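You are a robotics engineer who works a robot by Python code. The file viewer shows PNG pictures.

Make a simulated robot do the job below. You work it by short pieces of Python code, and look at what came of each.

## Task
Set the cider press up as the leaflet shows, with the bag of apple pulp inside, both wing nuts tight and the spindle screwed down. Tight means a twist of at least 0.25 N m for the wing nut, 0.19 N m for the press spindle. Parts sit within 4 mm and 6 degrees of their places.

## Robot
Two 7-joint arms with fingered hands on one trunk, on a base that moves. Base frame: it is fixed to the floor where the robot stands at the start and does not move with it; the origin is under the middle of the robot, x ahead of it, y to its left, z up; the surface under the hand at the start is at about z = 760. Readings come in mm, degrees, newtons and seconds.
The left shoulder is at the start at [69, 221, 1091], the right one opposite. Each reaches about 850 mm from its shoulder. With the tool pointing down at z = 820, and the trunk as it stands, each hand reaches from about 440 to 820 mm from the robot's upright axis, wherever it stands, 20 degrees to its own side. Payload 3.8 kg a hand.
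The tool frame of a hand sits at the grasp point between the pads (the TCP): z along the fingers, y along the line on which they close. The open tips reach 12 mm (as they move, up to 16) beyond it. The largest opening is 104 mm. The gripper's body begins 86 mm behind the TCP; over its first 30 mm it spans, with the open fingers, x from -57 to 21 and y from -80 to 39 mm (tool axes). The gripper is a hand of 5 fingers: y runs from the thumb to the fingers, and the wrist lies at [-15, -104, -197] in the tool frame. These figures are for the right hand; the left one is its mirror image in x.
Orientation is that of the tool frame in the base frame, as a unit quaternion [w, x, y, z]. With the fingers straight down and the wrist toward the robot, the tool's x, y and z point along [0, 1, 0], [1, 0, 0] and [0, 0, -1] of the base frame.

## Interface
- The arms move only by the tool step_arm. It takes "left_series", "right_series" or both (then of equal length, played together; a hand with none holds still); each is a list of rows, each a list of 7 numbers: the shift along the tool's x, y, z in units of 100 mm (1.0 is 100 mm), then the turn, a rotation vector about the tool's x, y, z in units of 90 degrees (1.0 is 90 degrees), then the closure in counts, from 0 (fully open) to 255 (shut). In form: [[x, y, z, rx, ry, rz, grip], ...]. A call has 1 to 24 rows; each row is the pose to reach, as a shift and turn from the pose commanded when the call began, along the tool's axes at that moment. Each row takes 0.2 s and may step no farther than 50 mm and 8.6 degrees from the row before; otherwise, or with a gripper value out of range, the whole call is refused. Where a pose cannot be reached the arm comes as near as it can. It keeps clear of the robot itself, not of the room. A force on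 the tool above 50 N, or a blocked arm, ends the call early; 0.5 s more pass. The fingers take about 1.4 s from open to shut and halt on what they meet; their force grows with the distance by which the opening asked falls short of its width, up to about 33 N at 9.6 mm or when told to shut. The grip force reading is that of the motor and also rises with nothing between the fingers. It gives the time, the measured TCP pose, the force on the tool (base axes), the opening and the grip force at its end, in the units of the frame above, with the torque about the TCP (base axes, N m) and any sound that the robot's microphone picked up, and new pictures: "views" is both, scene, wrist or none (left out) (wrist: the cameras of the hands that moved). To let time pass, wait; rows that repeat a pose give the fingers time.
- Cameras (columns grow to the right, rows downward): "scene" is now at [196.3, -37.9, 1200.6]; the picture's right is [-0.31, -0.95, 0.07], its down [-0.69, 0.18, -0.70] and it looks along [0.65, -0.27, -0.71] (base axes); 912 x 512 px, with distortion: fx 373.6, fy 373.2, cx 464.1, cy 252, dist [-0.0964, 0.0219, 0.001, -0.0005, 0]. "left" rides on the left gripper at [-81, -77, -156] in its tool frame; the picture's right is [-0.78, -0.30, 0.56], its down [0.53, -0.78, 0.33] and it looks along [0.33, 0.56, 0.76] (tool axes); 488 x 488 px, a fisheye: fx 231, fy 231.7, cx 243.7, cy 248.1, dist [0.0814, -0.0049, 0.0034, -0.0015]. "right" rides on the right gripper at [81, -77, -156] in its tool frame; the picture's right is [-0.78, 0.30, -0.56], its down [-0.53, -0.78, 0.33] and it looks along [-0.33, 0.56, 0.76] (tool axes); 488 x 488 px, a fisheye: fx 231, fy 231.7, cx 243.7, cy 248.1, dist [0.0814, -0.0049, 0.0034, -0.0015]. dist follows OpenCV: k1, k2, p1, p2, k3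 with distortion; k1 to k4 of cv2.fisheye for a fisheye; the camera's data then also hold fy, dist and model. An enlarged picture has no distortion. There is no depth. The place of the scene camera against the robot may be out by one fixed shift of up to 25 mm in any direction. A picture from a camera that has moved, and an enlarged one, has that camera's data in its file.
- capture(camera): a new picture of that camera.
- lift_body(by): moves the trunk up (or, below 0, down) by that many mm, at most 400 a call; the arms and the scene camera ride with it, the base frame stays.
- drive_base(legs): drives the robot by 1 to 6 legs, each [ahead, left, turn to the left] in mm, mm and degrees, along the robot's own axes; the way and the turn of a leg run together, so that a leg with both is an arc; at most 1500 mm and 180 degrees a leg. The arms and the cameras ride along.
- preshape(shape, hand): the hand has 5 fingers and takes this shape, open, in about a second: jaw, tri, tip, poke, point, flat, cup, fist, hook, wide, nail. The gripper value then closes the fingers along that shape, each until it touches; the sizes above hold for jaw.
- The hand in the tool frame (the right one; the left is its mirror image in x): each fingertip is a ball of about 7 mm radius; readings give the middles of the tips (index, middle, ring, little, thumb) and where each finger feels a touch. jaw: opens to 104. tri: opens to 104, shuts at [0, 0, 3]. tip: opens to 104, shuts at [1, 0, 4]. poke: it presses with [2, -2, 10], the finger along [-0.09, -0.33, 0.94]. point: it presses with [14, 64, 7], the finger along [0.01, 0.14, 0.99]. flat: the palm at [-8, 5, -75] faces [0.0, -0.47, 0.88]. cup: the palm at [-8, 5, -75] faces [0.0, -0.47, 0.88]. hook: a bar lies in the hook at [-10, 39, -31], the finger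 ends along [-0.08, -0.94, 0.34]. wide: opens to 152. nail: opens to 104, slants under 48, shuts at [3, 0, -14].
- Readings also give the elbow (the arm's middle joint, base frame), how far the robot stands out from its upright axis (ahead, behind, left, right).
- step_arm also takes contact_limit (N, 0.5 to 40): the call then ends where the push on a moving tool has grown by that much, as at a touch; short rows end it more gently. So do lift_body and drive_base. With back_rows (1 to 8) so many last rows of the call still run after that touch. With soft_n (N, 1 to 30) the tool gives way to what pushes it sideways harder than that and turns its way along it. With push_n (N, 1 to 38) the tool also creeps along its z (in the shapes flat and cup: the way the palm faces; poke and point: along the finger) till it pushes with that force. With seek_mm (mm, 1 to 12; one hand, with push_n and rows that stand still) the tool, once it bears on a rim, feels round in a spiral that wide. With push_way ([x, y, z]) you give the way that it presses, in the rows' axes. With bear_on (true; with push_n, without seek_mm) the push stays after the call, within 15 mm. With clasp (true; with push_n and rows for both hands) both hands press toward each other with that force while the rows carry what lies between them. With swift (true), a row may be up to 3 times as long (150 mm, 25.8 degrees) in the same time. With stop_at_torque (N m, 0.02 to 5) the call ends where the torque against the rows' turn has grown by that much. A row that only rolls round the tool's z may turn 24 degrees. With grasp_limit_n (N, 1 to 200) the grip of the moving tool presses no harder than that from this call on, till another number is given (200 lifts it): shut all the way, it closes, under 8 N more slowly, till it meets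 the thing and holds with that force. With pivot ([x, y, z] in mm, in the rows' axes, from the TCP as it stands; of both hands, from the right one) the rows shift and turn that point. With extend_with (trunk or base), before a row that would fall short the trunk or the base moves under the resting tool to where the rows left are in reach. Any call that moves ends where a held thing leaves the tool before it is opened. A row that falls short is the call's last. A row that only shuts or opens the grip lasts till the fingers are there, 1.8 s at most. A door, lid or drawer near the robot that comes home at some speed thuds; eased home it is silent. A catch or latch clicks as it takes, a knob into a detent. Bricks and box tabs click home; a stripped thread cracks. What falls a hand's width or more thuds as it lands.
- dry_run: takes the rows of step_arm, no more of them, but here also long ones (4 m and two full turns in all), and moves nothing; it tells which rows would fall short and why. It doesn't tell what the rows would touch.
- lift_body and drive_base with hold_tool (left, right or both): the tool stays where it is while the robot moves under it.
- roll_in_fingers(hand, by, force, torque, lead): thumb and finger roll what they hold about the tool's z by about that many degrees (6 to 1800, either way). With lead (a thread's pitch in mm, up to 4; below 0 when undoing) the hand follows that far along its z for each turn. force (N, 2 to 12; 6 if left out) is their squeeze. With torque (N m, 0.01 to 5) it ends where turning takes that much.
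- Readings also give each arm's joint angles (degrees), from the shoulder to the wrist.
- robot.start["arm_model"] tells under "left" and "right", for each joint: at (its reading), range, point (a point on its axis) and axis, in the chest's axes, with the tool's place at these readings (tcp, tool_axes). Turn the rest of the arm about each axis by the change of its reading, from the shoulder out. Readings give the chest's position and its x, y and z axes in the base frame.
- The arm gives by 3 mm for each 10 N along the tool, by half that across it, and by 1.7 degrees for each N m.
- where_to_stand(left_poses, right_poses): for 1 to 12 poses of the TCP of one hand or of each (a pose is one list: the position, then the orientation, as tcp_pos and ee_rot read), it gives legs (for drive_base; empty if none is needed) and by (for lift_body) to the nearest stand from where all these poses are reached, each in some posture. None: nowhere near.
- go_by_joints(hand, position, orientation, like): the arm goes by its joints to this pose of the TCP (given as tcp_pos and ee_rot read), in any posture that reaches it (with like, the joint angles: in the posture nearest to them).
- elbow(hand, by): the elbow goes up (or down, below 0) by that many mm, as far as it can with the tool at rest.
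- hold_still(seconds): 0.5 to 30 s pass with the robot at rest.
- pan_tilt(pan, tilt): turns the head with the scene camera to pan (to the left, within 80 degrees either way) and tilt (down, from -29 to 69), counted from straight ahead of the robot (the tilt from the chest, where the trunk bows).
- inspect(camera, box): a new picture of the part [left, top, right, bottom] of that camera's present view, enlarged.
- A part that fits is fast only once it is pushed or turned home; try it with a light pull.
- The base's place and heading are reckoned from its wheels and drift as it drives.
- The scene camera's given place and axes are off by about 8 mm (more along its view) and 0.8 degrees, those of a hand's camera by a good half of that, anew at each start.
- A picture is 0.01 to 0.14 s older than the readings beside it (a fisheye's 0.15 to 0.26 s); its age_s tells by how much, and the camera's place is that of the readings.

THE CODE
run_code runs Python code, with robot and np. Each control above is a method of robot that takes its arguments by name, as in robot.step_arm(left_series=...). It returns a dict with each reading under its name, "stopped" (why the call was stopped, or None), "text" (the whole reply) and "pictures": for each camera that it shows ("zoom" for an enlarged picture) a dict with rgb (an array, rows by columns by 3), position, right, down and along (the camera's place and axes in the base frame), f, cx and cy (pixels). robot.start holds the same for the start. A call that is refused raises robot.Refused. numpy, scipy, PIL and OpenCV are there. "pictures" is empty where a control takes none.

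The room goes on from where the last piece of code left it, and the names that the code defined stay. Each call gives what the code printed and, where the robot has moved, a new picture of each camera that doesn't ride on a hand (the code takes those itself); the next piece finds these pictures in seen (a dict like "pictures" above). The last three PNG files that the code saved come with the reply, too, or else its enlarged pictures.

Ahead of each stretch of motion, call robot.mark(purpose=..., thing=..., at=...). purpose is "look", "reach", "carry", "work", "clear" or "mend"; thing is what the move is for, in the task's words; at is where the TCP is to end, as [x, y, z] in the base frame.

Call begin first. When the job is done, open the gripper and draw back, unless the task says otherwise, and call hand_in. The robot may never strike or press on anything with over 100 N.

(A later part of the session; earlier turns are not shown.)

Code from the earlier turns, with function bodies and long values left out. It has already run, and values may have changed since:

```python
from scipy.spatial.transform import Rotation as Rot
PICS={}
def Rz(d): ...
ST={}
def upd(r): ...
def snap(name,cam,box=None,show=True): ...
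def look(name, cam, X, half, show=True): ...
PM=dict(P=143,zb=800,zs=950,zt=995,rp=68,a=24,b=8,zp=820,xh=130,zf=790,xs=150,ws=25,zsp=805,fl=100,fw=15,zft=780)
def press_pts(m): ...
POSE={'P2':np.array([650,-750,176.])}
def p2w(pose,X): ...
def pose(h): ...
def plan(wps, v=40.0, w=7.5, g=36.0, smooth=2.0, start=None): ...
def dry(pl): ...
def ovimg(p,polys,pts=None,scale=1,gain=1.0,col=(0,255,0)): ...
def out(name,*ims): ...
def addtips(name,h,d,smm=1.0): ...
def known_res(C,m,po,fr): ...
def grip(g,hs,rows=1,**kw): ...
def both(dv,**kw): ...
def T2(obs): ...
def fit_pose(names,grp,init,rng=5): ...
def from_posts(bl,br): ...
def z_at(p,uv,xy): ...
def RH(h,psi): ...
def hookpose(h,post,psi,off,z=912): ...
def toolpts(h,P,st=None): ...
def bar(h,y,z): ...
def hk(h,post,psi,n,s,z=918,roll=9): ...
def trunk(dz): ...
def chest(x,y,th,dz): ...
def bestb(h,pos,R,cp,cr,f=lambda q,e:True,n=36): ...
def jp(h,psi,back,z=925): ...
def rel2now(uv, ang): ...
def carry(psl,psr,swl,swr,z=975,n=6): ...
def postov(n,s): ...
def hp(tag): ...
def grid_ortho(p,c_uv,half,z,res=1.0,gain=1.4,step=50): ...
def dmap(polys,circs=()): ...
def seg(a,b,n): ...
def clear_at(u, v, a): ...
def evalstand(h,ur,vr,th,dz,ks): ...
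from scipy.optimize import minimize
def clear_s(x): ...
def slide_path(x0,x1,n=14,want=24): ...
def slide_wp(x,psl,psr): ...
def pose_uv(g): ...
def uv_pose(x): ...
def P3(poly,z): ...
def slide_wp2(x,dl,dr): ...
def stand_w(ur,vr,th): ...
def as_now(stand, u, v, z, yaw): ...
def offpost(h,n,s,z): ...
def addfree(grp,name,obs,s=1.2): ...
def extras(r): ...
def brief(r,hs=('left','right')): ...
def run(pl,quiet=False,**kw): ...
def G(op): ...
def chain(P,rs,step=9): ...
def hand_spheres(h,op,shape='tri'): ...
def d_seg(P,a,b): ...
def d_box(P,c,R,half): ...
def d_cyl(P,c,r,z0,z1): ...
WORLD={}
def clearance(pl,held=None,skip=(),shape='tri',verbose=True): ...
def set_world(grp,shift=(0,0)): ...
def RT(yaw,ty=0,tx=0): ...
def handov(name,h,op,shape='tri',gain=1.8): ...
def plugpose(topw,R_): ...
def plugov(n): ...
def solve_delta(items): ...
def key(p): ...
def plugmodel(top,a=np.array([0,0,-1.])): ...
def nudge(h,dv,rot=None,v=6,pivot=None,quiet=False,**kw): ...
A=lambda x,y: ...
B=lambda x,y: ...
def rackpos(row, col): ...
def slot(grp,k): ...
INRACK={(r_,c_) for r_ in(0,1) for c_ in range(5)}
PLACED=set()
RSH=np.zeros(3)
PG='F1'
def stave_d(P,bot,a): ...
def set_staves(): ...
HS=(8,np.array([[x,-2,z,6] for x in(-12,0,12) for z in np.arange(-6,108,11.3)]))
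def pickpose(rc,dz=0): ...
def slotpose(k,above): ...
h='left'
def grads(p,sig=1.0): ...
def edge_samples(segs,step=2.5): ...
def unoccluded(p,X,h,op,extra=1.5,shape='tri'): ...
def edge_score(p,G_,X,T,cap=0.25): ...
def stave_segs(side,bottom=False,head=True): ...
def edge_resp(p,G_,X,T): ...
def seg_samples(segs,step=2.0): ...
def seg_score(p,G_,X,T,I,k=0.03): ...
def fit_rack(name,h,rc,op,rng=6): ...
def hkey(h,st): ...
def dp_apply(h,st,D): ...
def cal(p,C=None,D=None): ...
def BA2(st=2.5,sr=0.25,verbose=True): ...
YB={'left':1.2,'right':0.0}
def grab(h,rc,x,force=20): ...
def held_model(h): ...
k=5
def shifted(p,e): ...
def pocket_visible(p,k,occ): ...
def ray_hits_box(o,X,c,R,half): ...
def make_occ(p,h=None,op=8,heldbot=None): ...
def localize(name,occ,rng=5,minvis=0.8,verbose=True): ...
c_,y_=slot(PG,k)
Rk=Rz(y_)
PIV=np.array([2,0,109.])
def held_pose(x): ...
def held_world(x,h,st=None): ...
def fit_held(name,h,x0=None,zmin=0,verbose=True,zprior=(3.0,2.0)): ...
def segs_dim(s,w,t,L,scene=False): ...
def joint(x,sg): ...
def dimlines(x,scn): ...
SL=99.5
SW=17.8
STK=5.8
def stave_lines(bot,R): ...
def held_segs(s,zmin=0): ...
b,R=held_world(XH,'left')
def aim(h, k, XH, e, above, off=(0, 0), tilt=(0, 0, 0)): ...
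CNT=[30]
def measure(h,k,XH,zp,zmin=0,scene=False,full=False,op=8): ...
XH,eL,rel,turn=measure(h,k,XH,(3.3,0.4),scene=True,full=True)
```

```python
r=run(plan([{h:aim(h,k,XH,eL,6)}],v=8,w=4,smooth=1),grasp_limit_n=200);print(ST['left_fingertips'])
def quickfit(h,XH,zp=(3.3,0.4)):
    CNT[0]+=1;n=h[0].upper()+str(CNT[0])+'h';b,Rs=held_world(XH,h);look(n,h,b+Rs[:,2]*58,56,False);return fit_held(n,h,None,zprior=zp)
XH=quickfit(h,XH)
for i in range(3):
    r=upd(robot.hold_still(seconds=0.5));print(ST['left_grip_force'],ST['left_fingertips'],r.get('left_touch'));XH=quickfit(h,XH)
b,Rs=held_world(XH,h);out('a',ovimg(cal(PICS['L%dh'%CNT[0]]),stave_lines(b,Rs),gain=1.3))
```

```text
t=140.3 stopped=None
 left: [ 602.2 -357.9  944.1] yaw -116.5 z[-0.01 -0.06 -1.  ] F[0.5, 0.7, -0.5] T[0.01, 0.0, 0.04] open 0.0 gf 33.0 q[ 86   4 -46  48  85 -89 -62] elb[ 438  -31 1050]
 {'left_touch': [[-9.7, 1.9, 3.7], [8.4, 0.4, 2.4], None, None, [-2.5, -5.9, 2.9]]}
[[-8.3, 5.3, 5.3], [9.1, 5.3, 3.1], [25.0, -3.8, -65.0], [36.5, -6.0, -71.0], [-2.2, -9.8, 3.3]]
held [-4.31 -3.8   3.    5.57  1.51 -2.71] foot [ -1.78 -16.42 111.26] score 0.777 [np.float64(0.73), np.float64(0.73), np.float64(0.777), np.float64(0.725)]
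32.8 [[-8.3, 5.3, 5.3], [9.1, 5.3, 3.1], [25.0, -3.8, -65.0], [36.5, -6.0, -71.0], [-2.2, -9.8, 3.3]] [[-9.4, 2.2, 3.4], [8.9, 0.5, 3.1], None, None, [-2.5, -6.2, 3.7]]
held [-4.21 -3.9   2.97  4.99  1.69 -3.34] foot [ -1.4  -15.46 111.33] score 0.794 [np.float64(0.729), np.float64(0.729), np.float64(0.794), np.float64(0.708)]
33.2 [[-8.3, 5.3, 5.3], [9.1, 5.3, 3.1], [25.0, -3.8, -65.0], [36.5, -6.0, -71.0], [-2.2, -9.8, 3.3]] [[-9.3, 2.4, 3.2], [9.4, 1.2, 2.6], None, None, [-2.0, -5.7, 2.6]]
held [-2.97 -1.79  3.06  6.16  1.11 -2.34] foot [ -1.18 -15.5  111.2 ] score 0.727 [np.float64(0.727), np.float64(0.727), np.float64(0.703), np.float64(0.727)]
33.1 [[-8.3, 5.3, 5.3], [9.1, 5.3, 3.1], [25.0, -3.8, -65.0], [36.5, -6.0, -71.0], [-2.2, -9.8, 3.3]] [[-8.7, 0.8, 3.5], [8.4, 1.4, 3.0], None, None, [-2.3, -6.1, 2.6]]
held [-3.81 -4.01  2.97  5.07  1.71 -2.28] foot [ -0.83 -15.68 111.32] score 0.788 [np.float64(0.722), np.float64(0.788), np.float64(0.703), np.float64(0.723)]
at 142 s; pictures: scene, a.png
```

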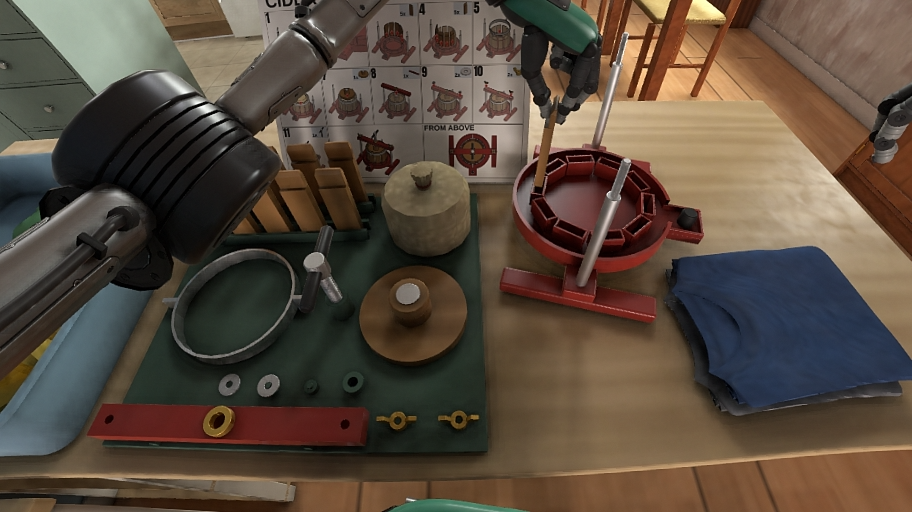

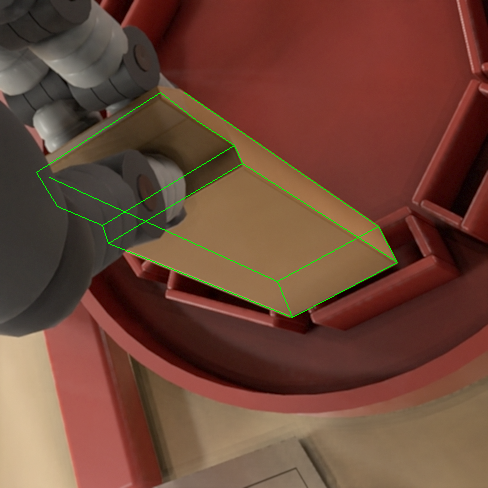

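```python
def fit_held(name,h,x0=None,zmin=0,verbose=True,zprior=(3.0,2.0),glob=True):
    p=cal(PICS[name]);st=p['st'];s=-1 if h=='left' else 1
    P,T,I=seg_samples(held_segs(s,zmin),2.5)
    xi=np.array([0,-2,zprior[0],0,0,0.]) if x0 is None else np.array(x0,float)
    b,R=held_world(xi,h,st);ok=unoccluded(p,b+P@R.T,h,4,0.5)|(P[:,2]<55);P=P[ok];T=T[ok];I=I[ok]
    Gs={sg:grads(p,sg) for sg in(1.0,2.0,3.5)}
    def sc(x,sg,k_):
        b,R=held_world(x,h,st);return seg_score(p,Gs[sg],b+P@R.T,T@R.T,I,k_)
    pri=lambda x:2e-3*((x[2]-zprior[0])/zprior[1])**2
    def refine(x,lv):
        for sg,k_,st_ in lv:
            r=minimize(lambda x:-sc(x,sg,k_)+pri(x),x,method='Nelder-Mead',options=dict(initial_simplex=np.r_[[x],x+st_*np.diag([1,1,.5,1,1,3])],xatol=.02,fatol=3e-5,maxfev=400));x=r.x
        return r.fun,x
    LV=((3.5,0.01,1.0),(2.0,0.018,0.5),(1.0,0.03,0.25));res=[refine(xi,LV[1:])]
    if glob:
        L=[(sc(np.r_[dx,dy,zprior[0],a,b_,c],3.5,0.01),dx,dy,a,b_,c) for a in np.arange(-9,9.1,1.5) for b_ in np.arange(-4.5,4.6,1.5) for c in(-10,-5,0,5,10) for dx in xi[0]+np.array([-2.5,0,2.5]) for dy in xi[1]+np.array([-2,0,2])]
        L.sort(reverse=True);res+=[refine(np.r_[l[1:3],zprior[0],l[3:]],LV) for l in L[:3]]
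    f,x=min(res,key=lambda a:a[0])
    for dx,dy in((0,2),(0,-2),(2,0),(-2,0),(1.3,2),(-1.3,-2),(-1.3,2),(1.3,-2)):
        res.append(refine(x+[dx,dy,0,np.degrees(dy/109),-np.degrees(dx/109),0],LV[1:]))
    f,x=min(res,key=lambda a:a[0])
    if verbose: print('held',x,'foot',held_pose(x)[0],'score %.3f'%-f)
    return x
def measure(h,k,XH,zp,zmin=0,scene=False,full=False,op=8,fn='a'):
    CNT[0]+=1;n=h[0].upper()+str(CNT[0]);p,R=pose(h)
    b,Rs=held_world(XH if XH is not None else np.array([0,-2,3,0,0,0.]),h)
    look(n+'h',h,b+Rs[:,2]*58,56,False);look(n+'w',h,[*POSE[PG][:2],824],122,False)
    XH=fit_held(n+'h',h,XH,zmin,zprior=zp,glob=full or XH is None);b,Rs=held_world(XH,h)
    e=localize(n+'w',make_occ(cal(PICS[n+'w']),h,op,(b,Rs)))
    c,y=slot(PG,k);rel=(b+e[:3]-c)@Rz(y);turn=np.degrees(Rot.from_matrix(Rz(y).T@Rz(e[3])@Rs).as_rotvec())
    print('>> foot in slot axes',rel,'turn',turn)
    pk=[p2w(POSE[PG],np.array([press_pts(PM)[f'p{k}{m}'] for m in('om','op','ip','im','om')]))-e[:3]]
    ims=[ovimg(cal(PICS[n+'h']),stave_lines(b,Rs)+pk,gain=1.3)]
    if scene: q=look('S'+str(CNT[0]),'scene',c+[0,0,8],50,False);ims.append(ovimg(q,[],gain=1.6))
    out(fn,*ims);return XH,e,rel,turn
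XH,eL,rel,turn=measure(h,k,XH,(3.3,0.4))
r=run(plan([{h:aim(h,k,XH,eL,3.5)}],v=8,w=4,smooth=1))
XH,eL,rel,turn=measure(h,k,XH,(3.3,0.4),scene=True,full=True)
```

```text
held [-3.83 -4.    3.1   4.97  1.79 -2.59] foot [ -0.74 -15.51 111.47] score 0.803
L38w cam corr [-0.71 -2.81  1.03  0.07] pockets [0, 6, 7, 8, 9] rms 0.24
>> foot in slot axes [-1.55  5.03  8.5 ] turn [2.68 1.3  2.6 ]
t=142.7 stopped=None
 left: [ 603.6 -356.4  940.2] yaw -118.8 z[-0.07 -0.06 -1.  ] F[-0.5, -1.5, 0.0] T[-0.01, 0.01, -0.01] open 0.0 gf 32.9 q[ 88   1 -45  38  87 -92 -68] elb[ 436  -51 1063]
 {'left_touch': [[-8.2, 0.6, 4.3], [7.3, 2.9, 4.4], None, None, [-0.3, -4.6, 3.5]]}
held [-1.7  -4.25  2.82  6.46  0.33  3.27] foot [ -0.61 -18.47 110.9 ] score 0.800
L39w cam corr [-2.43 -4.6  -0.95  0.28] pockets [0, 6, 7, 8, 9] rms 0.24
>> foot in slot axes [-1.58 -0.26  2.73] turn [-1.38  1.33 -5.62]
at 143 s; pictures: scene, a.png
```

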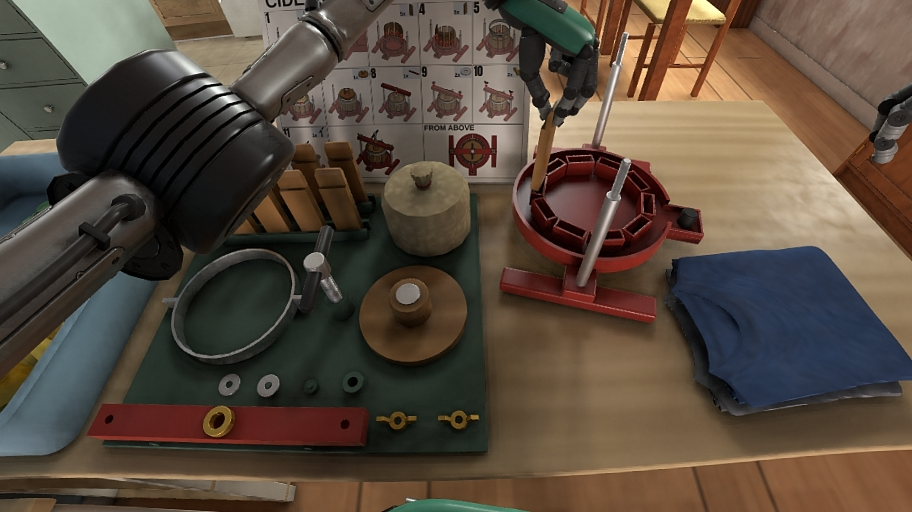

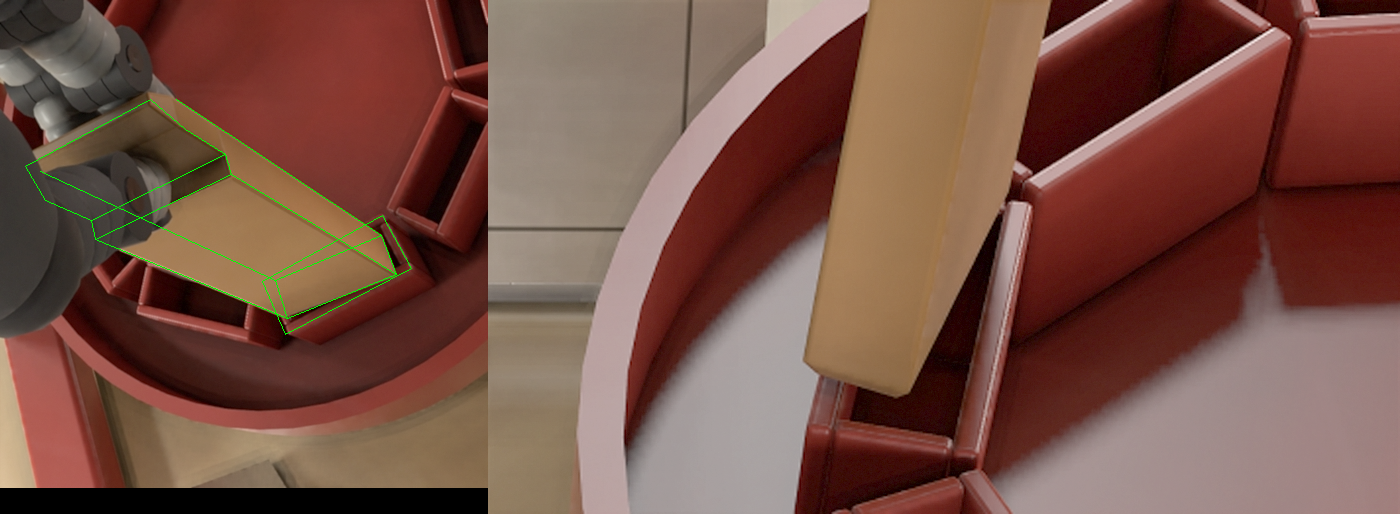

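```python
p,R=pose(h);c_,y_=slot(PG,k)
r=run(plan([{h:(p+Rz(y_)@[-rel[0],-rel[1],1.5],R,None)}],v=8,w=4,smooth=1));print(ST['left_fingertips'])
XH,eL,rel,turn=measure(h,k,XH,(3.3,0.4),scene=True,full=True)
```

```text
t=143.5 stopped=None
 left: [ 603.6 -357.1  941. ] yaw -118.8 z[-0.07 -0.06 -1.  ] F[-0.7, -0.4, -0.1] T[-0.01, 0.02, 0.01] open 0.0 gf 33.2 q[ 88   1 -45  38  87 -92 -68] elb[ 436  -51 1064]
 {'left_touch': [[-5.9, -1.7, 3.2], [9.7, 4.6, 3.9], None, None, [3.6, -4.9, 2.4]]}
[[-7.7, 0.4, 4.1], [7.7, 8.7, 5.1], [25.0, -3.8, -65.0], [36.5, -6.0, -71.0], [6.6, -9.4, 2.4]]
held [ 2.1  -1.01  3.34 11.52 -1.59 23.46] foot [  4.39 -24.57 109.76] score 0.822
L40w cam corr [-1.52 -1.62  0.07  0.02] pockets [0, 6, 7, 8, 9] rms 0.27
>> foot in slot axes [-10.23   5.01   5.01] turn [ -2.2    6.32 -26.18]
at 143 s; pictures: scene, a.png
```

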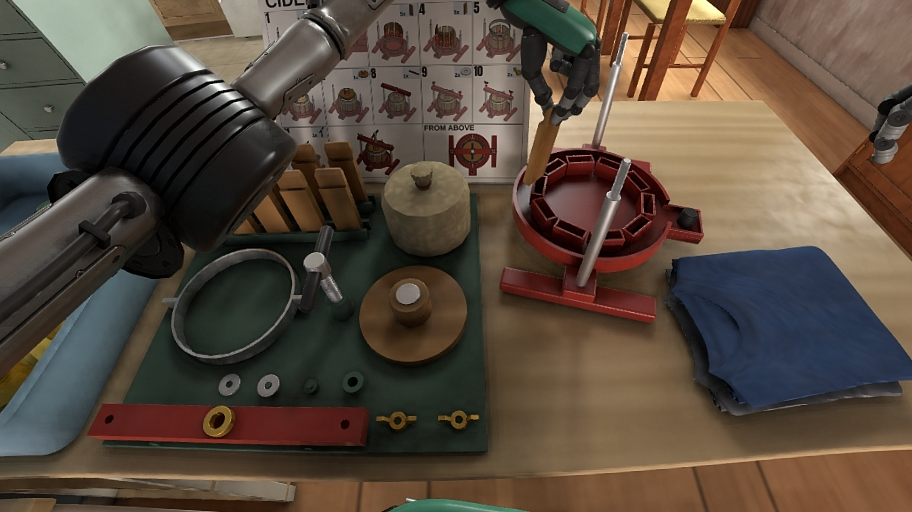

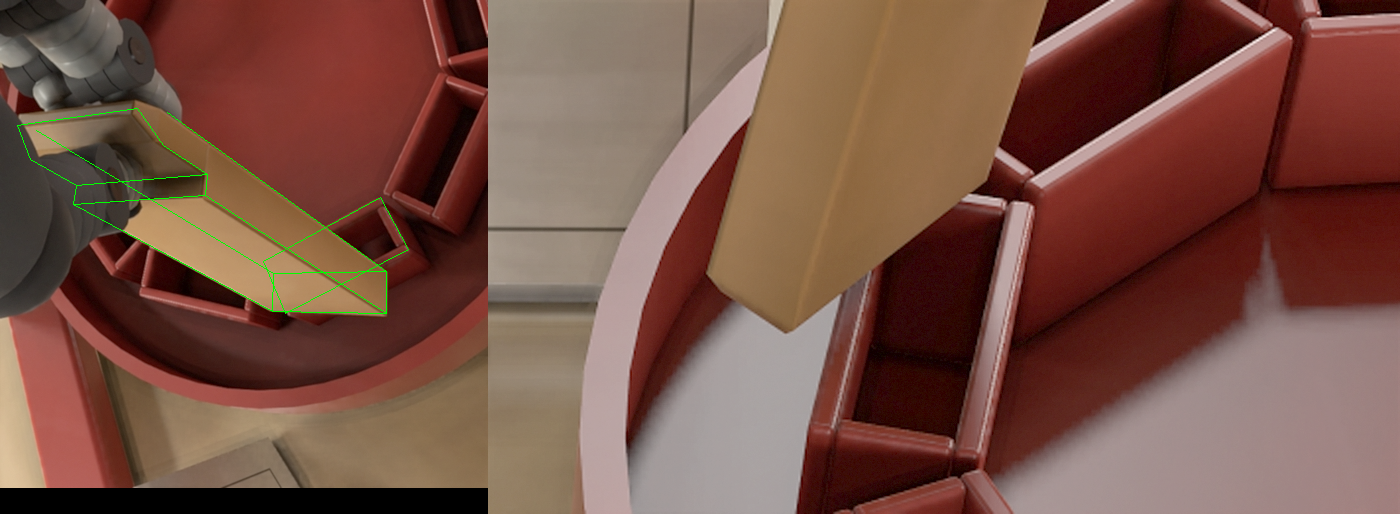

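```python
import inspect as _i
s=snap('c0','scene',None,False);l=snap('c0l','left',None,False)
c,y=slot(PG,5)
q=look('c0z','scene',c+[0,0,70],130,False)
out('a',ovimg(s,[],gain=1.2));out('b',ovimg(q,[],gain=1.4));out('c',ovimg(l,[],gain=1.3))
print(ST['left_fingertips'],ST['left_opening'],ST['left_grip_force'],{k:v for k,v in ST.items() if 'left' in k and 'touch' in k})
print([k for k in ST])
print(XH,rel)
```

```text
[[-7.7, 0.4, 4.1], [7.7, 8.7, 5.1], [25.0, -3.8, -65.0], [36.5, -6.0, -71.0], [6.6, -9.4, 2.4]] 0.0 33.2 {'left_touch': [[-5.9, -1.7, 3.2], [9.7, 4.6, 3.9], None, None, [3.6, -4.9, 2.4]]}
['stopped', 'time_s', 'left_tcp_pos', 'left_ee_rot', 'left_force', 'left_ft_torque', 'left_opening', 'left_grip_force', 'left_shape', 'left_fingertips', 'left_joint angles', 'left_elbow', 'right_tcp_pos', 'right_ee_rot', 'right_force', 'right_ft_torque', 'right_opening', 'right_grip_force', 'right_shape', 'right_fingertips', 'right_joint angles', 'right_elbow', 'trunk travel left (down, up)', 'robot x, y, heading', 'stands out', 'chest position', 'chest axes', 'head pan, tilt', 'arm_model', "left joints allow a turn about the tool's z of", "right joints allow a turn about the tool's z of", 'left_mean force', 'left_touch', 'right_mean force', 'right_touch', 'stopped in row 6 (left hand)', 'stopped in row 6 (right hand)', 'left hand out of reach, approached as far as the arm can', 'heard', 'stopped in row 7 (right hand)']
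[ 2.1  -1.01  3.34 11.52 -1.59 23.46] [-10.23   5.01   5.01]
at 143 s; pictures: a.png, b.png, c.png
```

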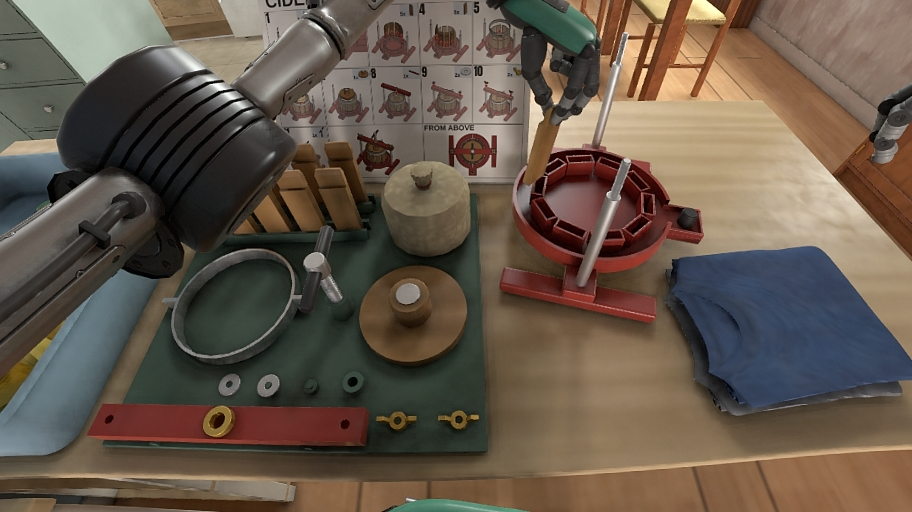

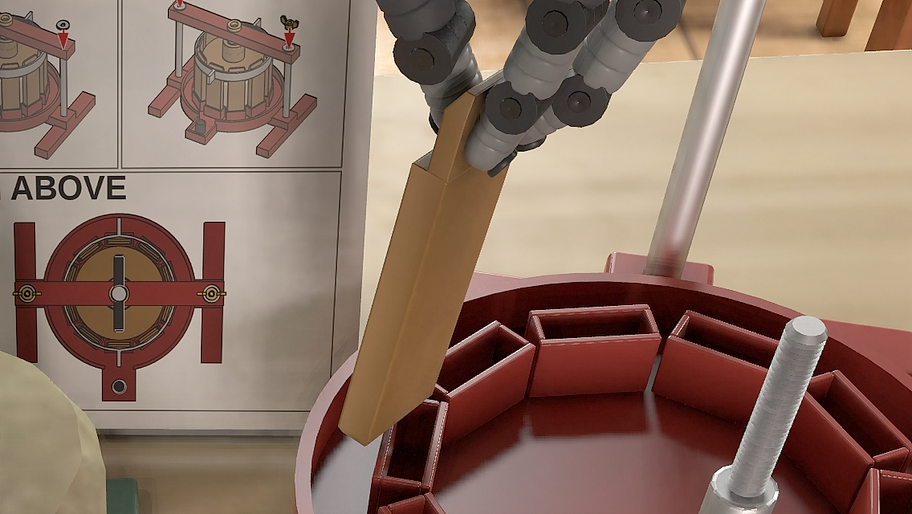

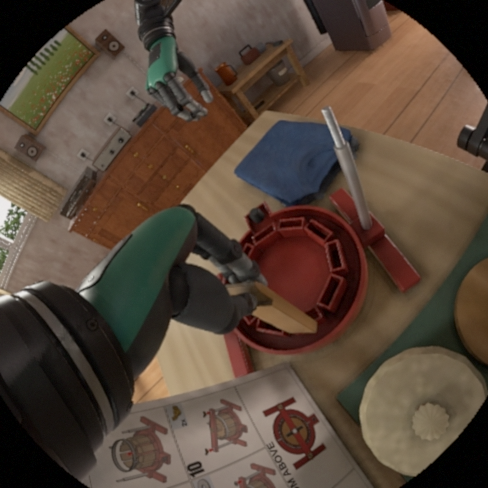

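```python
robot.mark(purpose='mend',thing='stave',at=list(pose('left')[0]))
r=grip(255,['left'],2,grasp_limit_n=8);print(ST['left_fingertips'],ST['left_touch'])
XH,e,rel,turn=measure('left',5,XH,(3.3,0.4),0,True,True)
```

```text
t=144.4 stopped=None
 left: [ 603.6 -357.1  941.1] yaw -118.8 z[-0.07 -0.06 -1.  ] F[0.6, 0.3, -0.6] T[-0.01, 0.03, 0.0] open 0.1 gf 9.2 q[ 88   1 -45  38  87 -92 -68] elb[ 436  -51 1064]
 {'left_mean force': [-0.36, -0.31, -0.35], 'left_touch': [[-7.7, 0.0, 3.7], [10.6, 2.0, 2.9], None, None, [-0.7, -6.0, 3.2]], 'right_mean force': [0.0, 0.13, 0.21]}
[[-7.5, 5.4, 5.3], [8.7, 7.1, 2.8], [25.0, -3.8, -65.0], [36.5, -6.0, -71.0], [0.0, -11.1, 2.9]] [[-7.7, 0.0, 3.7], [10.6, 2.0, 2.9], None, None, [-0.7, -6.0, 3.2]]
held [-0.79 -1.49  3.21  5.09 -0.05 11.22] foot [  0.45 -13.07 111.6 ] score 0.759
L41w cam corr [-1.3  -1.92  0.12  0.02] pockets [0, 6, 7, 8, 9] rms 0.24
>> foot in slot axes [1.37 0.85 4.45] turn [ -1.36  -0.   -13.82]
at 144 s; pictures: scene, a.png
```

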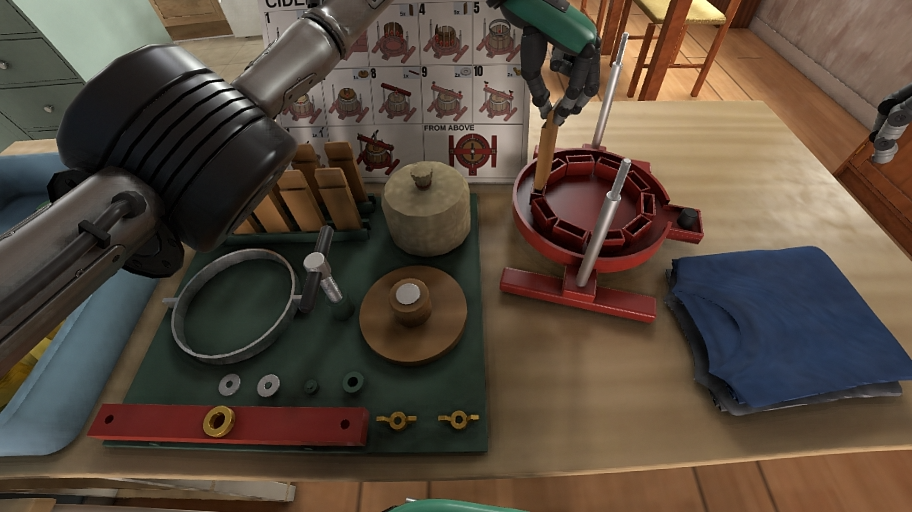

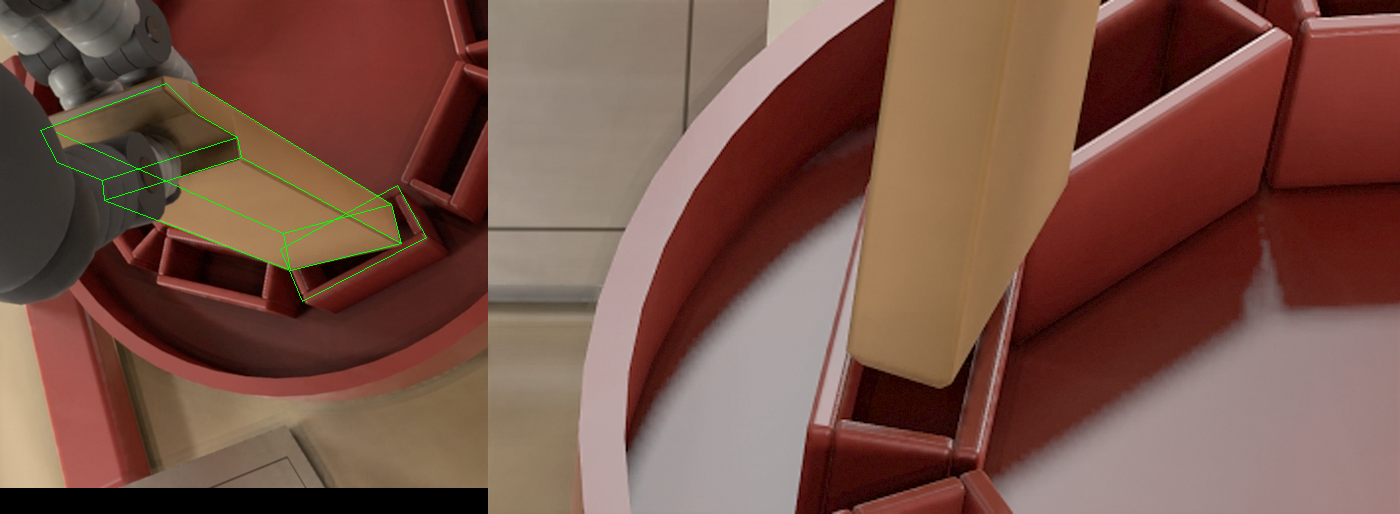

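```python
h='left';k=5
t=aim(h,k,XH,e,3.0)
robot.mark(purpose='carry',thing='stave',at=list(t[0]))
r=run(plan([{h:t}],v=6,w=4,smooth=1));print(ST['left_fingertips'])
XH,e,rel,turn=measure('left',5,XH,(3.3,0.4),0,True,True)
```

```text
t=145.8 stopped=None
 left: [ 601.9 -355.5  939.6] yaw -105.1 z[-0.03 -0.09 -1.  ] F[0.0, -0.1, -1.0] T[-0.03, 0.0, 0.0] open 0.1 gf 7.8 q[ 81   9 -45  59  82 -84 -48] elb[ 438   -9 1027]
 {'left_touch': [[-9.7, 0.3, 3.5], [9.2, 1.1, 2.6], None, None, [-1.1, -6.4, 4.3]]}
[[-9.3, 5.0, 4.4], [8.3, 7.4, 2.5], [25.0, -3.8, -65.0], [36.5, -6.0, -71.0], [-2.3, -11.4, 2.7]]
held [-3.03 -4.11  3.12  2.22  0.73  2.87] foot [ -1.43 -10.29 111.96] score 0.779
L42w cam corr [-1.07 -0.94  0.82 -0.1 ] pockets [0, 1, 6, 7, 8, 9] rms 0.23
>> foot in slot axes [ 3.82 -0.69  3.5 ] turn [ 0.84 -3.09  8.31]
at 146 s; pictures: scene, a.png
```

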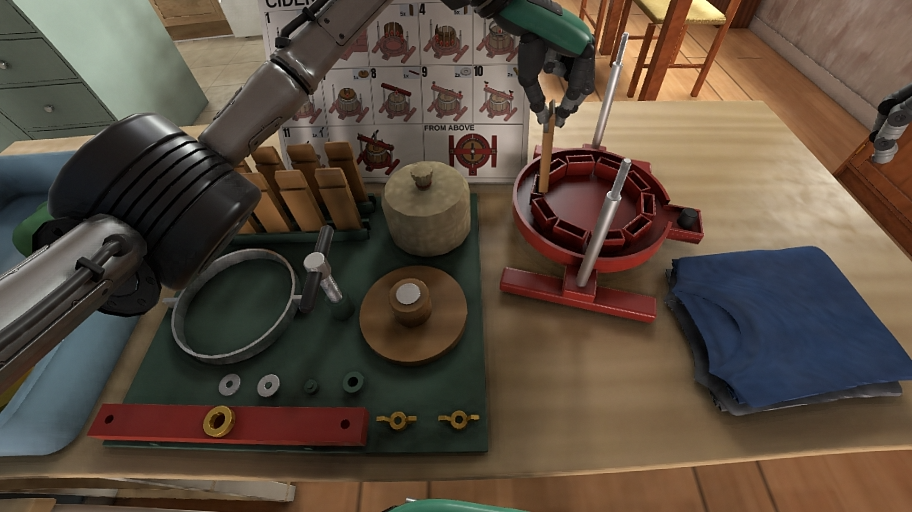

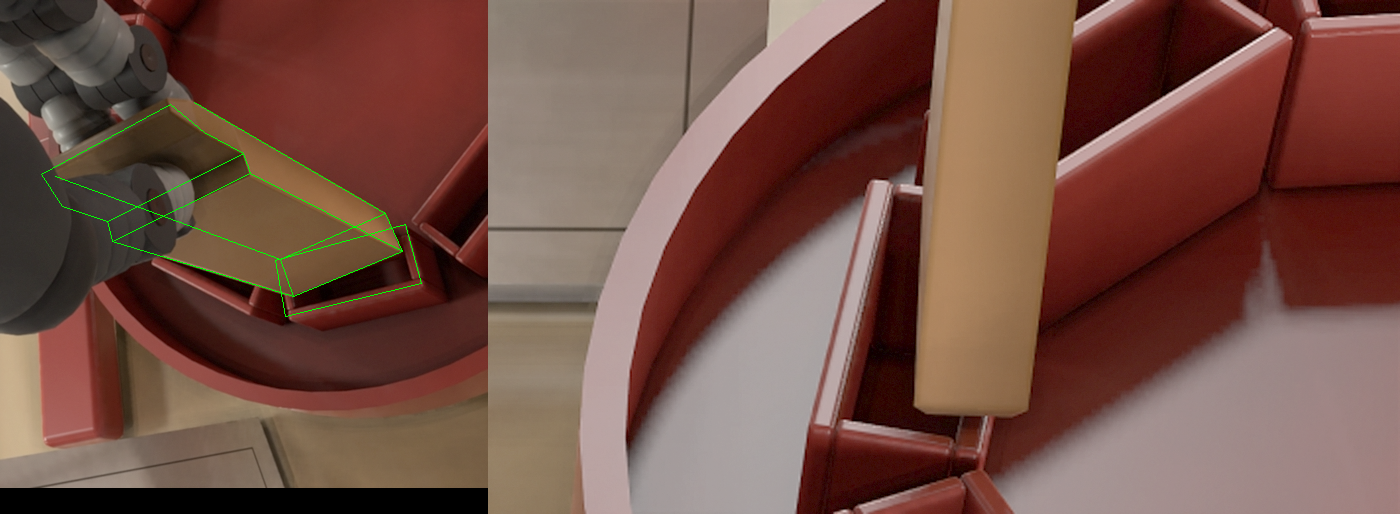

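```python
t=aim(h,k,XH,e,2.5)
robot.mark(purpose='carry',thing='stave',at=list(t[0]))
r=run(plan([{h:t}],v=6,w=4,smooth=1));print(ST['left_fingertips'])
XH,e,rel,turn=measure('left',5,XH,(3.3,0.4),0,True,True)
```

```text
t=147.1 stopped=None
 left: [ 604.  -359.2  938.3] yaw -113.5 z[-0.03 -0.03 -1.  ] F[0.4, -0.1, 0.2] T[0.0, 0.0, -0.05] open 2.2 gf 8.2 q[ 86   4 -46  46  84 -90 -60] elb[ 439  -40 1052]
 {'left_touch': [[-8.7, -0.4, 4.1], [7.8, 1.9, 3.0], None, None, [-1.7, -5.4, 1.8]]}
[[-9.3, 4.4, 3.5], [8.8, 6.4, 3.7], [25.0, -3.8, -65.0], [36.5, -6.0, -71.0], [-0.8, -11.9, 2.8]]
held [-4.39 -3.64  3.09  3.42 -0.51  3.03] foot [ -5.09 -12.16 111.77] score 0.806
L43w cam corr [-0.44 -2.43 -0.52  0.17] pockets [0, 6, 7, 8, 9] rms 0.22
>> foot in slot axes [-1.11 -1.32  1.24] turn [-1.46  1.28 -0.1 ]
at 147 s; pictures: scene, a.png
```

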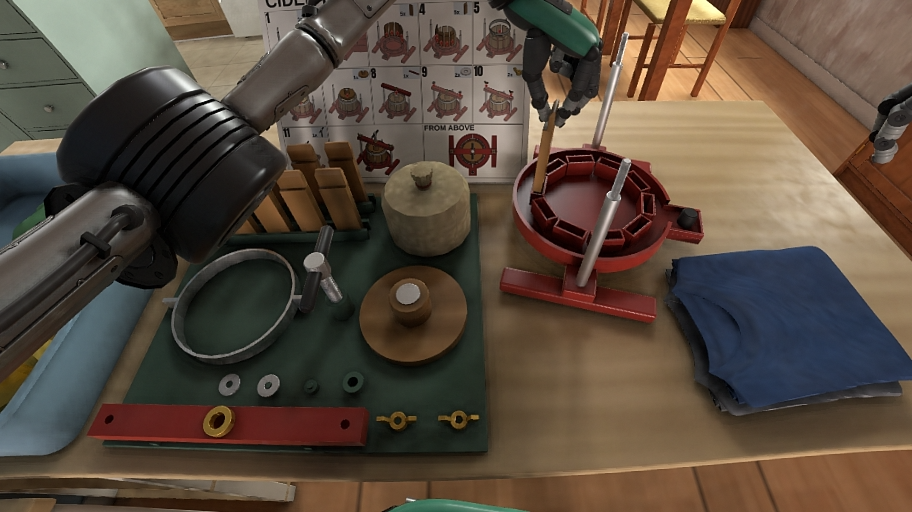

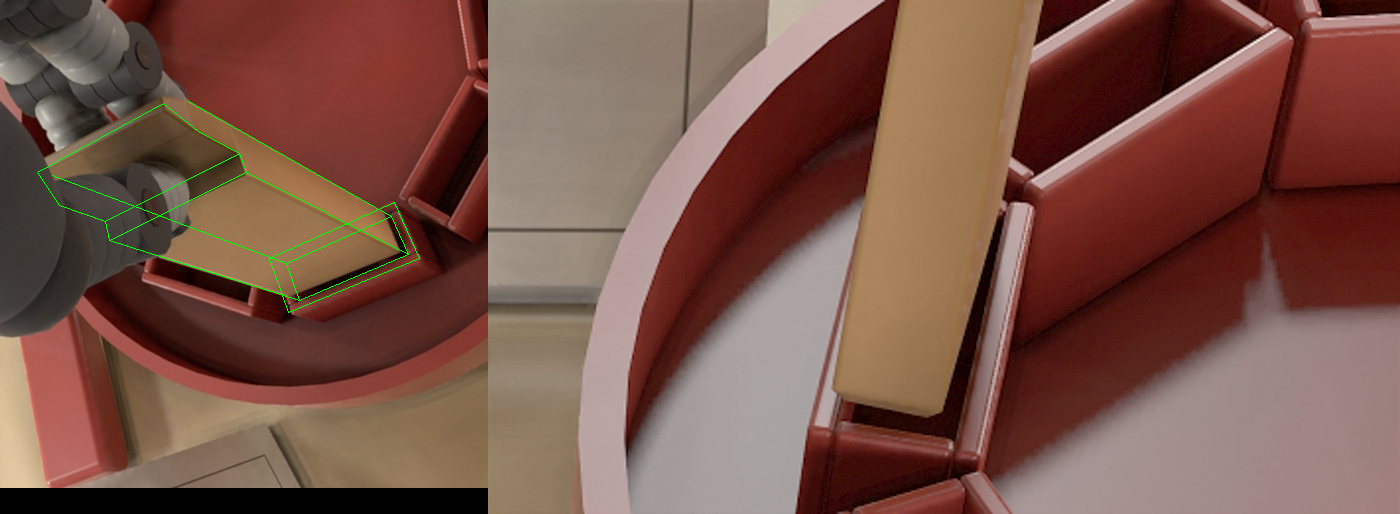

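```python
t0=aim(h,k,XH,e,1.0);t1=aim(h,k,XH,e,-12)
robot.mark(purpose='carry',thing='stave',at=list(t1[0]))
r=run(plan([{h:t0,'v':2},{h:t1}],v=3,w=4,smooth=1),contact_limit=4);print(ST['left_fingertips'])
q=look('S','scene',slot(PG,k)[0]+[0,0,8],50,False);q2=look('Lz','left',slot(PG,k)[0]+[0,0,50],70,False);out('a',ovimg(q2,[],gain=1.3),ovimg(q,[],gain=1.6))
```

```text
t=149.0 stopped=None
 left: [ 603.3 -357.4  924. ] yaw -113.7 z[-0.02 -0.06 -1.  ] F[0.3, 0.5, -0.9] T[-0.01, 0.02, 0.02] open 2.1 gf 8.1 q[ 83   5 -46  50  83 -87 -60] elb[ 436  -27 1038]
 {'left_touch': [[-8.2, -0.1, 4.0], [9.1, 2.0, 2.5], None, None, [-1.0, -6.5, 3.6]]}
[[-9.3, 4.4, 3.5], [8.8, 6.4, 3.7], [25.0, -3.8, -65.0], [36.5, -6.0, -71.0], [-0.8, -11.9, 2.8]]
at 149 s; pictures: scene, a.png
```

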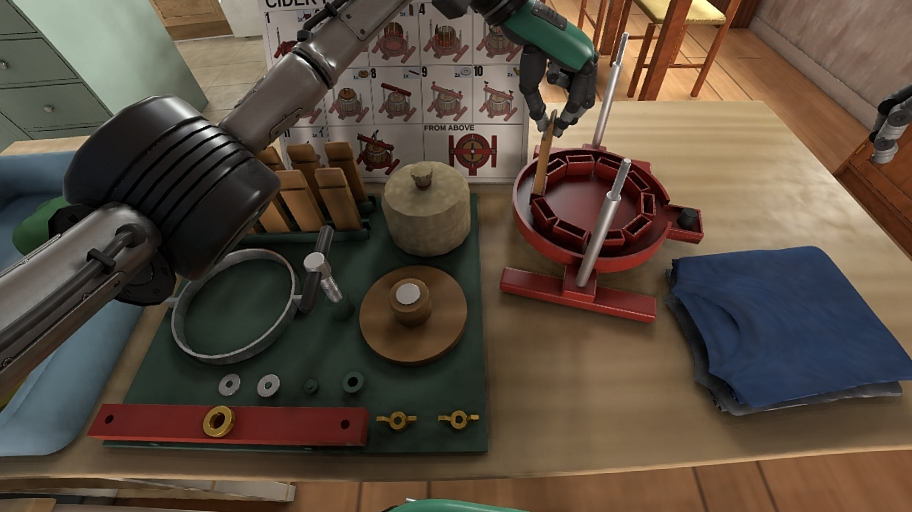

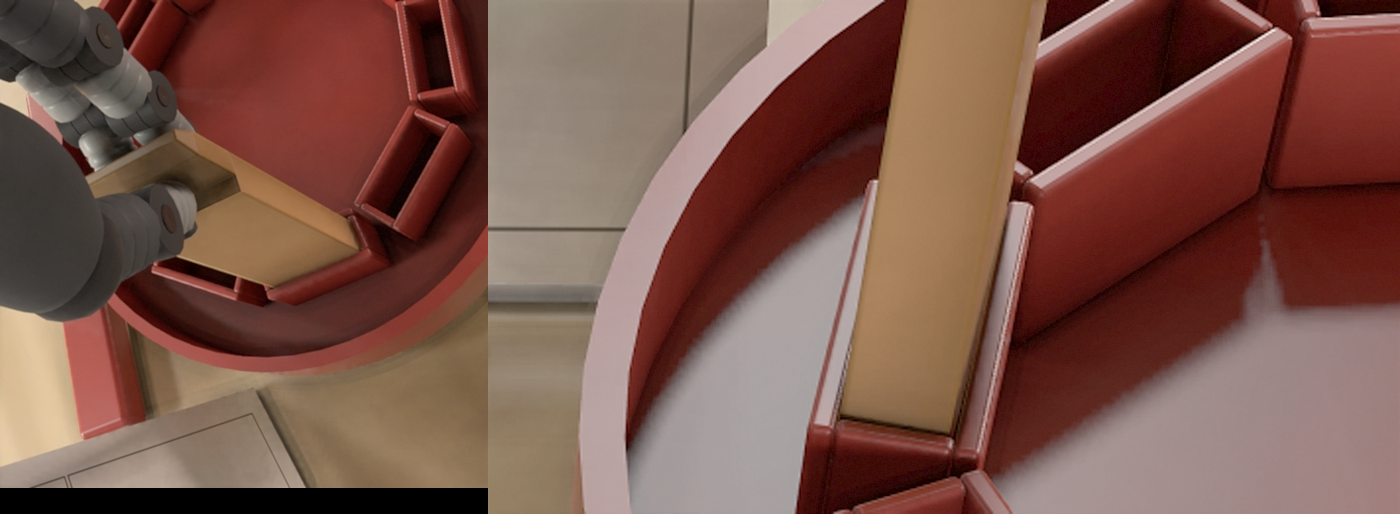

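```python
p,R=pose(h)
robot.mark(purpose='carry',thing='stave',at=list(p+[0,0,-14]))
r=nudge(h,[0,0,-18],v=4,contact_limit=7);print(ST['left_fingertips'],r.get('heard'))
print(r['text'][-700:])
q=look('S','scene',slot(PG,k)[0]+[0,0,50],110,False);q2=look('Lz','left',slot(PG,k)[0]+[0,0,50],70,False);out('a',ovimg(q2,[],gain=1.3),ovimg(q,[],gain=1.6))
```

```text
t=150.9 stopped=stopped in row 6 (left hand): the force on the tool changed by as much as was asked; the commanded pose now lies on the row's line, as far along as the tool got
 left: [ 602.5 -356.2  911.6] yaw -113.7 z[-0.02 -0.06 -1.  ] F[-0.5, -0.5, 0.2] T[0.01, 0.04, 0.01] open 1.8 gf 7.9 q[ 81   6 -46  51  83 -87 -60] elb[ 434  -26 1029]
 {'left_touch': [[-9.6, 1.1, 3.8], [9.1, 1.5, 3.1], None, None, [-0.7, -5.6, 3.1]]}
[[-9.3, 4.4, 3.5], [9.2, 7.3, 3.5], [25.0, -3.8, -65.0], [36.5, -6.0, -71.0], [-1.6, -10.9, 3.4]] None
 [-8.5, 24.7, 3.7], [-24.6, -6.7, -55.2], [-36.5, -8.3, -62.5], [0.1, -26.1, 3.4]]
right_joint angles: [116.5, 81.4, -96.2, 95.0, 114.5, -68.8, -36.4]
right_elbow: [4.8, -655.8, 1125.3]
left joints allow a turn about the tool's z of: [20.0, -170.0]
trunk travel left (down, up): [-189.0, 267.0]
robot x, y, heading: [37.4, -135.2, -18.3]
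stands out: [685.0, 327.0, 317.0, 563.0]
chest position: [58.7, -143.3, 1114.0]
chest axes: [[0.9328, -0.3083, -0.1867], [0.3138, 0.9495, 0.0002], [0.1773, -0.0587, 0.9824]]
head pan, tilt: [8.1, 42.0]
stopped in row 6 (left hand): the force on the tool changed by as much as was asked; the commanded pose now lies on the row's line, as far along as the tool got
at 151 s; pictures: scene, a.png
```

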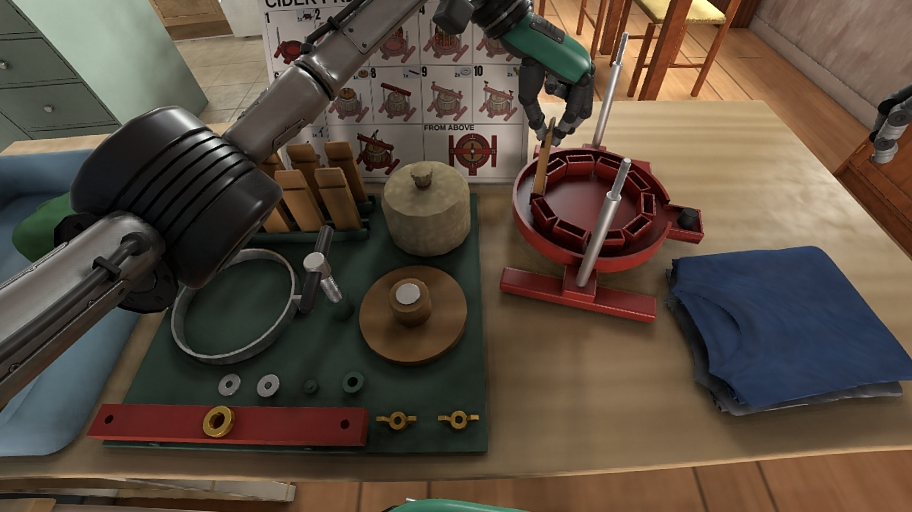

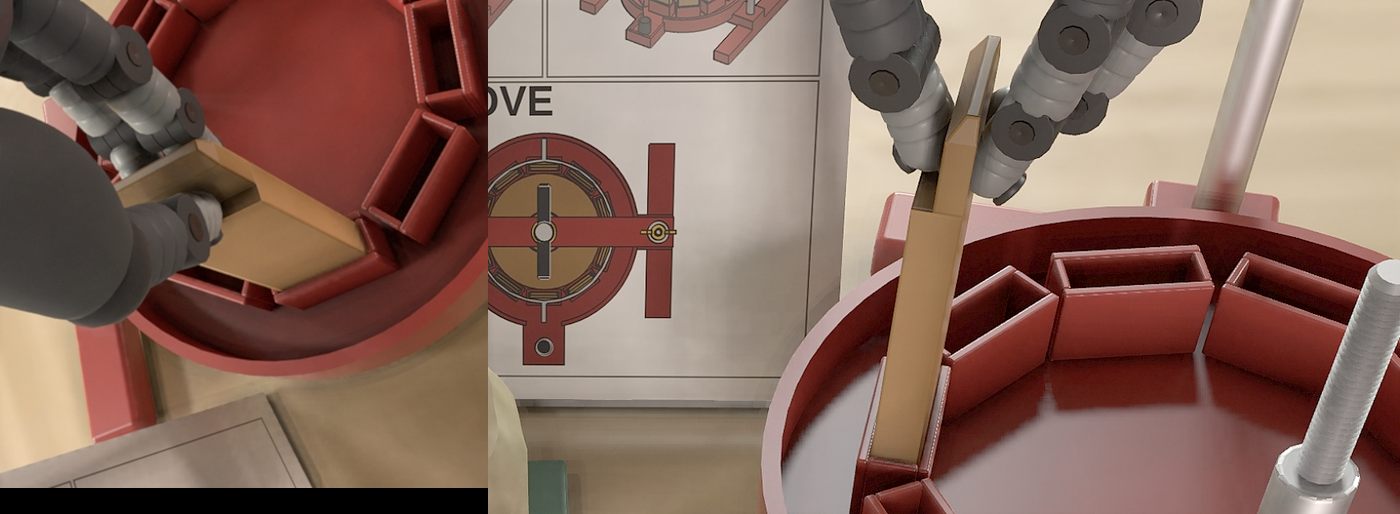

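```python
print(YB,RSH,INRACK,PLACED,HS.keys() if hasattr(HS,'keys') else HS,SW,STK,SL,PIV)
print(pickpose((1,0)),[k for k in WORLD])
```

```text
{'left': 1.2, 'right': 0.0} [0. 0. 0.] {(0, 1), (1, 2), (0, 4), (1, 1), (0, 3), (1, 4), (0, 2), (1, 0), (1, 3)} set() (8, array([[-12. ,  -2. ,  -6. ,   6. ],
       [-12. ,  -2. ,   5.3,   6. ],
       [-12. ,  -2. ,  16.6,   6. ],
       [-12. ,  -2. ,  27.9,   6. ],
       [-12. ,  -2. ,  39.2,   6. ],
       [-12. ,  -2. ,  50.5,   6. ],
       [-12. ,  -2. ,  61.8,   6. ],
       [-12. ,  -2. ,  73.1,   6. ],
       [-12. ,  -2. ,  84.4,   6. ],
       [-12. ,  -2. ,  95.7,   6. ],
       [-12. ,  -2. , 107. ,   6. ],
       [  0. ,  -2. ,  -6. ,   6. ],
       [  0. ,  -2. ,   5.3,   6. ],
       [  0. ,  -2. ,  16.6,   6. ],
       [  0. ,  -2. ,  27.9,   6. ],
       [  0. ,  -2. ,  39.2,   6. ],
       [  0. ,  -2. ,  50.5,   6. ],
       [  0. ,  -2. ,  61.8,   6. ],
       [  0. ,  -2. ,  73.1,   6. ],
       [  0. ,  -2. ,  84.4,   6. ],
       [  0. ,  -2. ,  95.7,   6. ],
       [  0. ,  -2. , 107. ,   6. ],
       [ 12. ,  -2. ,  -6. ,   6. ],
       [ 12. ,  -2. ,   5.3,   6. ],
       [ 12. ,  -2. ,  16.6,   6. ],
       [ 12. ,  -2. ,  27.9,   6. ],
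       [ 12. ,  -2. ,  39.2,   6. ],
       [ 12. ,  -2. ,  50.5,   6. ],
       [ 12. ,  -2. ,  61.8,   6. ],
       [ 12. ,  -2. ,  73.1,   6. ],
       [ 12. ,  -2. ,  84.4,   6. ],
       [ 12. ,  -2. ,  95.7,   6. ],
       [ 12. ,  -2. , 107. ,   6. ]])) 17.8 5.8 99.5 [  2.   0. 109.]
(array([709.04, 133.09, 879.4 ]), array([[ 0.17,  0.98,  0.  ],
       [ 0.98, -0.17,  0.  ],
       [ 0.  ,  0.  , -1.  ]])) ['postL', 'postR', 'tray', 'leaflet', 'bag', 'plate', 'spindle', 'beam', 'cloth', 'tub', 'rack', 'placed']
at 151 s; pictures: none, as the robot has not moved
```

```python
YB['left']=2.8
PLACED.add(5);set_staves()
def to_rack(h,rc,via=(),z=965,go=True,rel=True):
    p,R=pose(h);pp,Rp=pickpose(rc,34);pp=pp+Rp@[0,YB[h],0]
    w=[]
    if rel: w+=[{h:(p+[0,0,1],R,G(18))},{h:(p+[0,0,28],R,G(28)),'v':25}]
    w+=[{h:(np.r_[p[:2],max(z-10,p[2]+28)],R,G(30))}]+[{h:(v_[0],v_[1],G(30))} for v_ in via]+[{h:(np.r_[pp[:2],z-15],Rp,G(30))},{h:(pp,Rp,G(30)),'v':25}]
    pl=plan(w,v=46,w=8.1,smooth=1.5)
    clearance(pl,skip=());dry(pl)
    return pl,pp
rc=(1,0)
pl,pp=to_rack(h,rc)
```

```text
clear: l-placed -7@1[-1 -9  3] | l-rack 14@19[ -1 -22   3] | l-tub 50@19[ 9 22  3] | l-bag 52@8[ -1 -22   3] | l-leaflet 56@1[  35  -35 -115]
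19 rows; every row is in reach
left fingertips at the last pose, as now bent (base frame): [[713.0, 123.0, 911.0], [718.0, 141.0, 912.0], [710.0, 158.0, 981.0], [710.0, 170.0, 987.0], [699.0, 134.0, 912.0]]
at 151 s; pictures: scene
```

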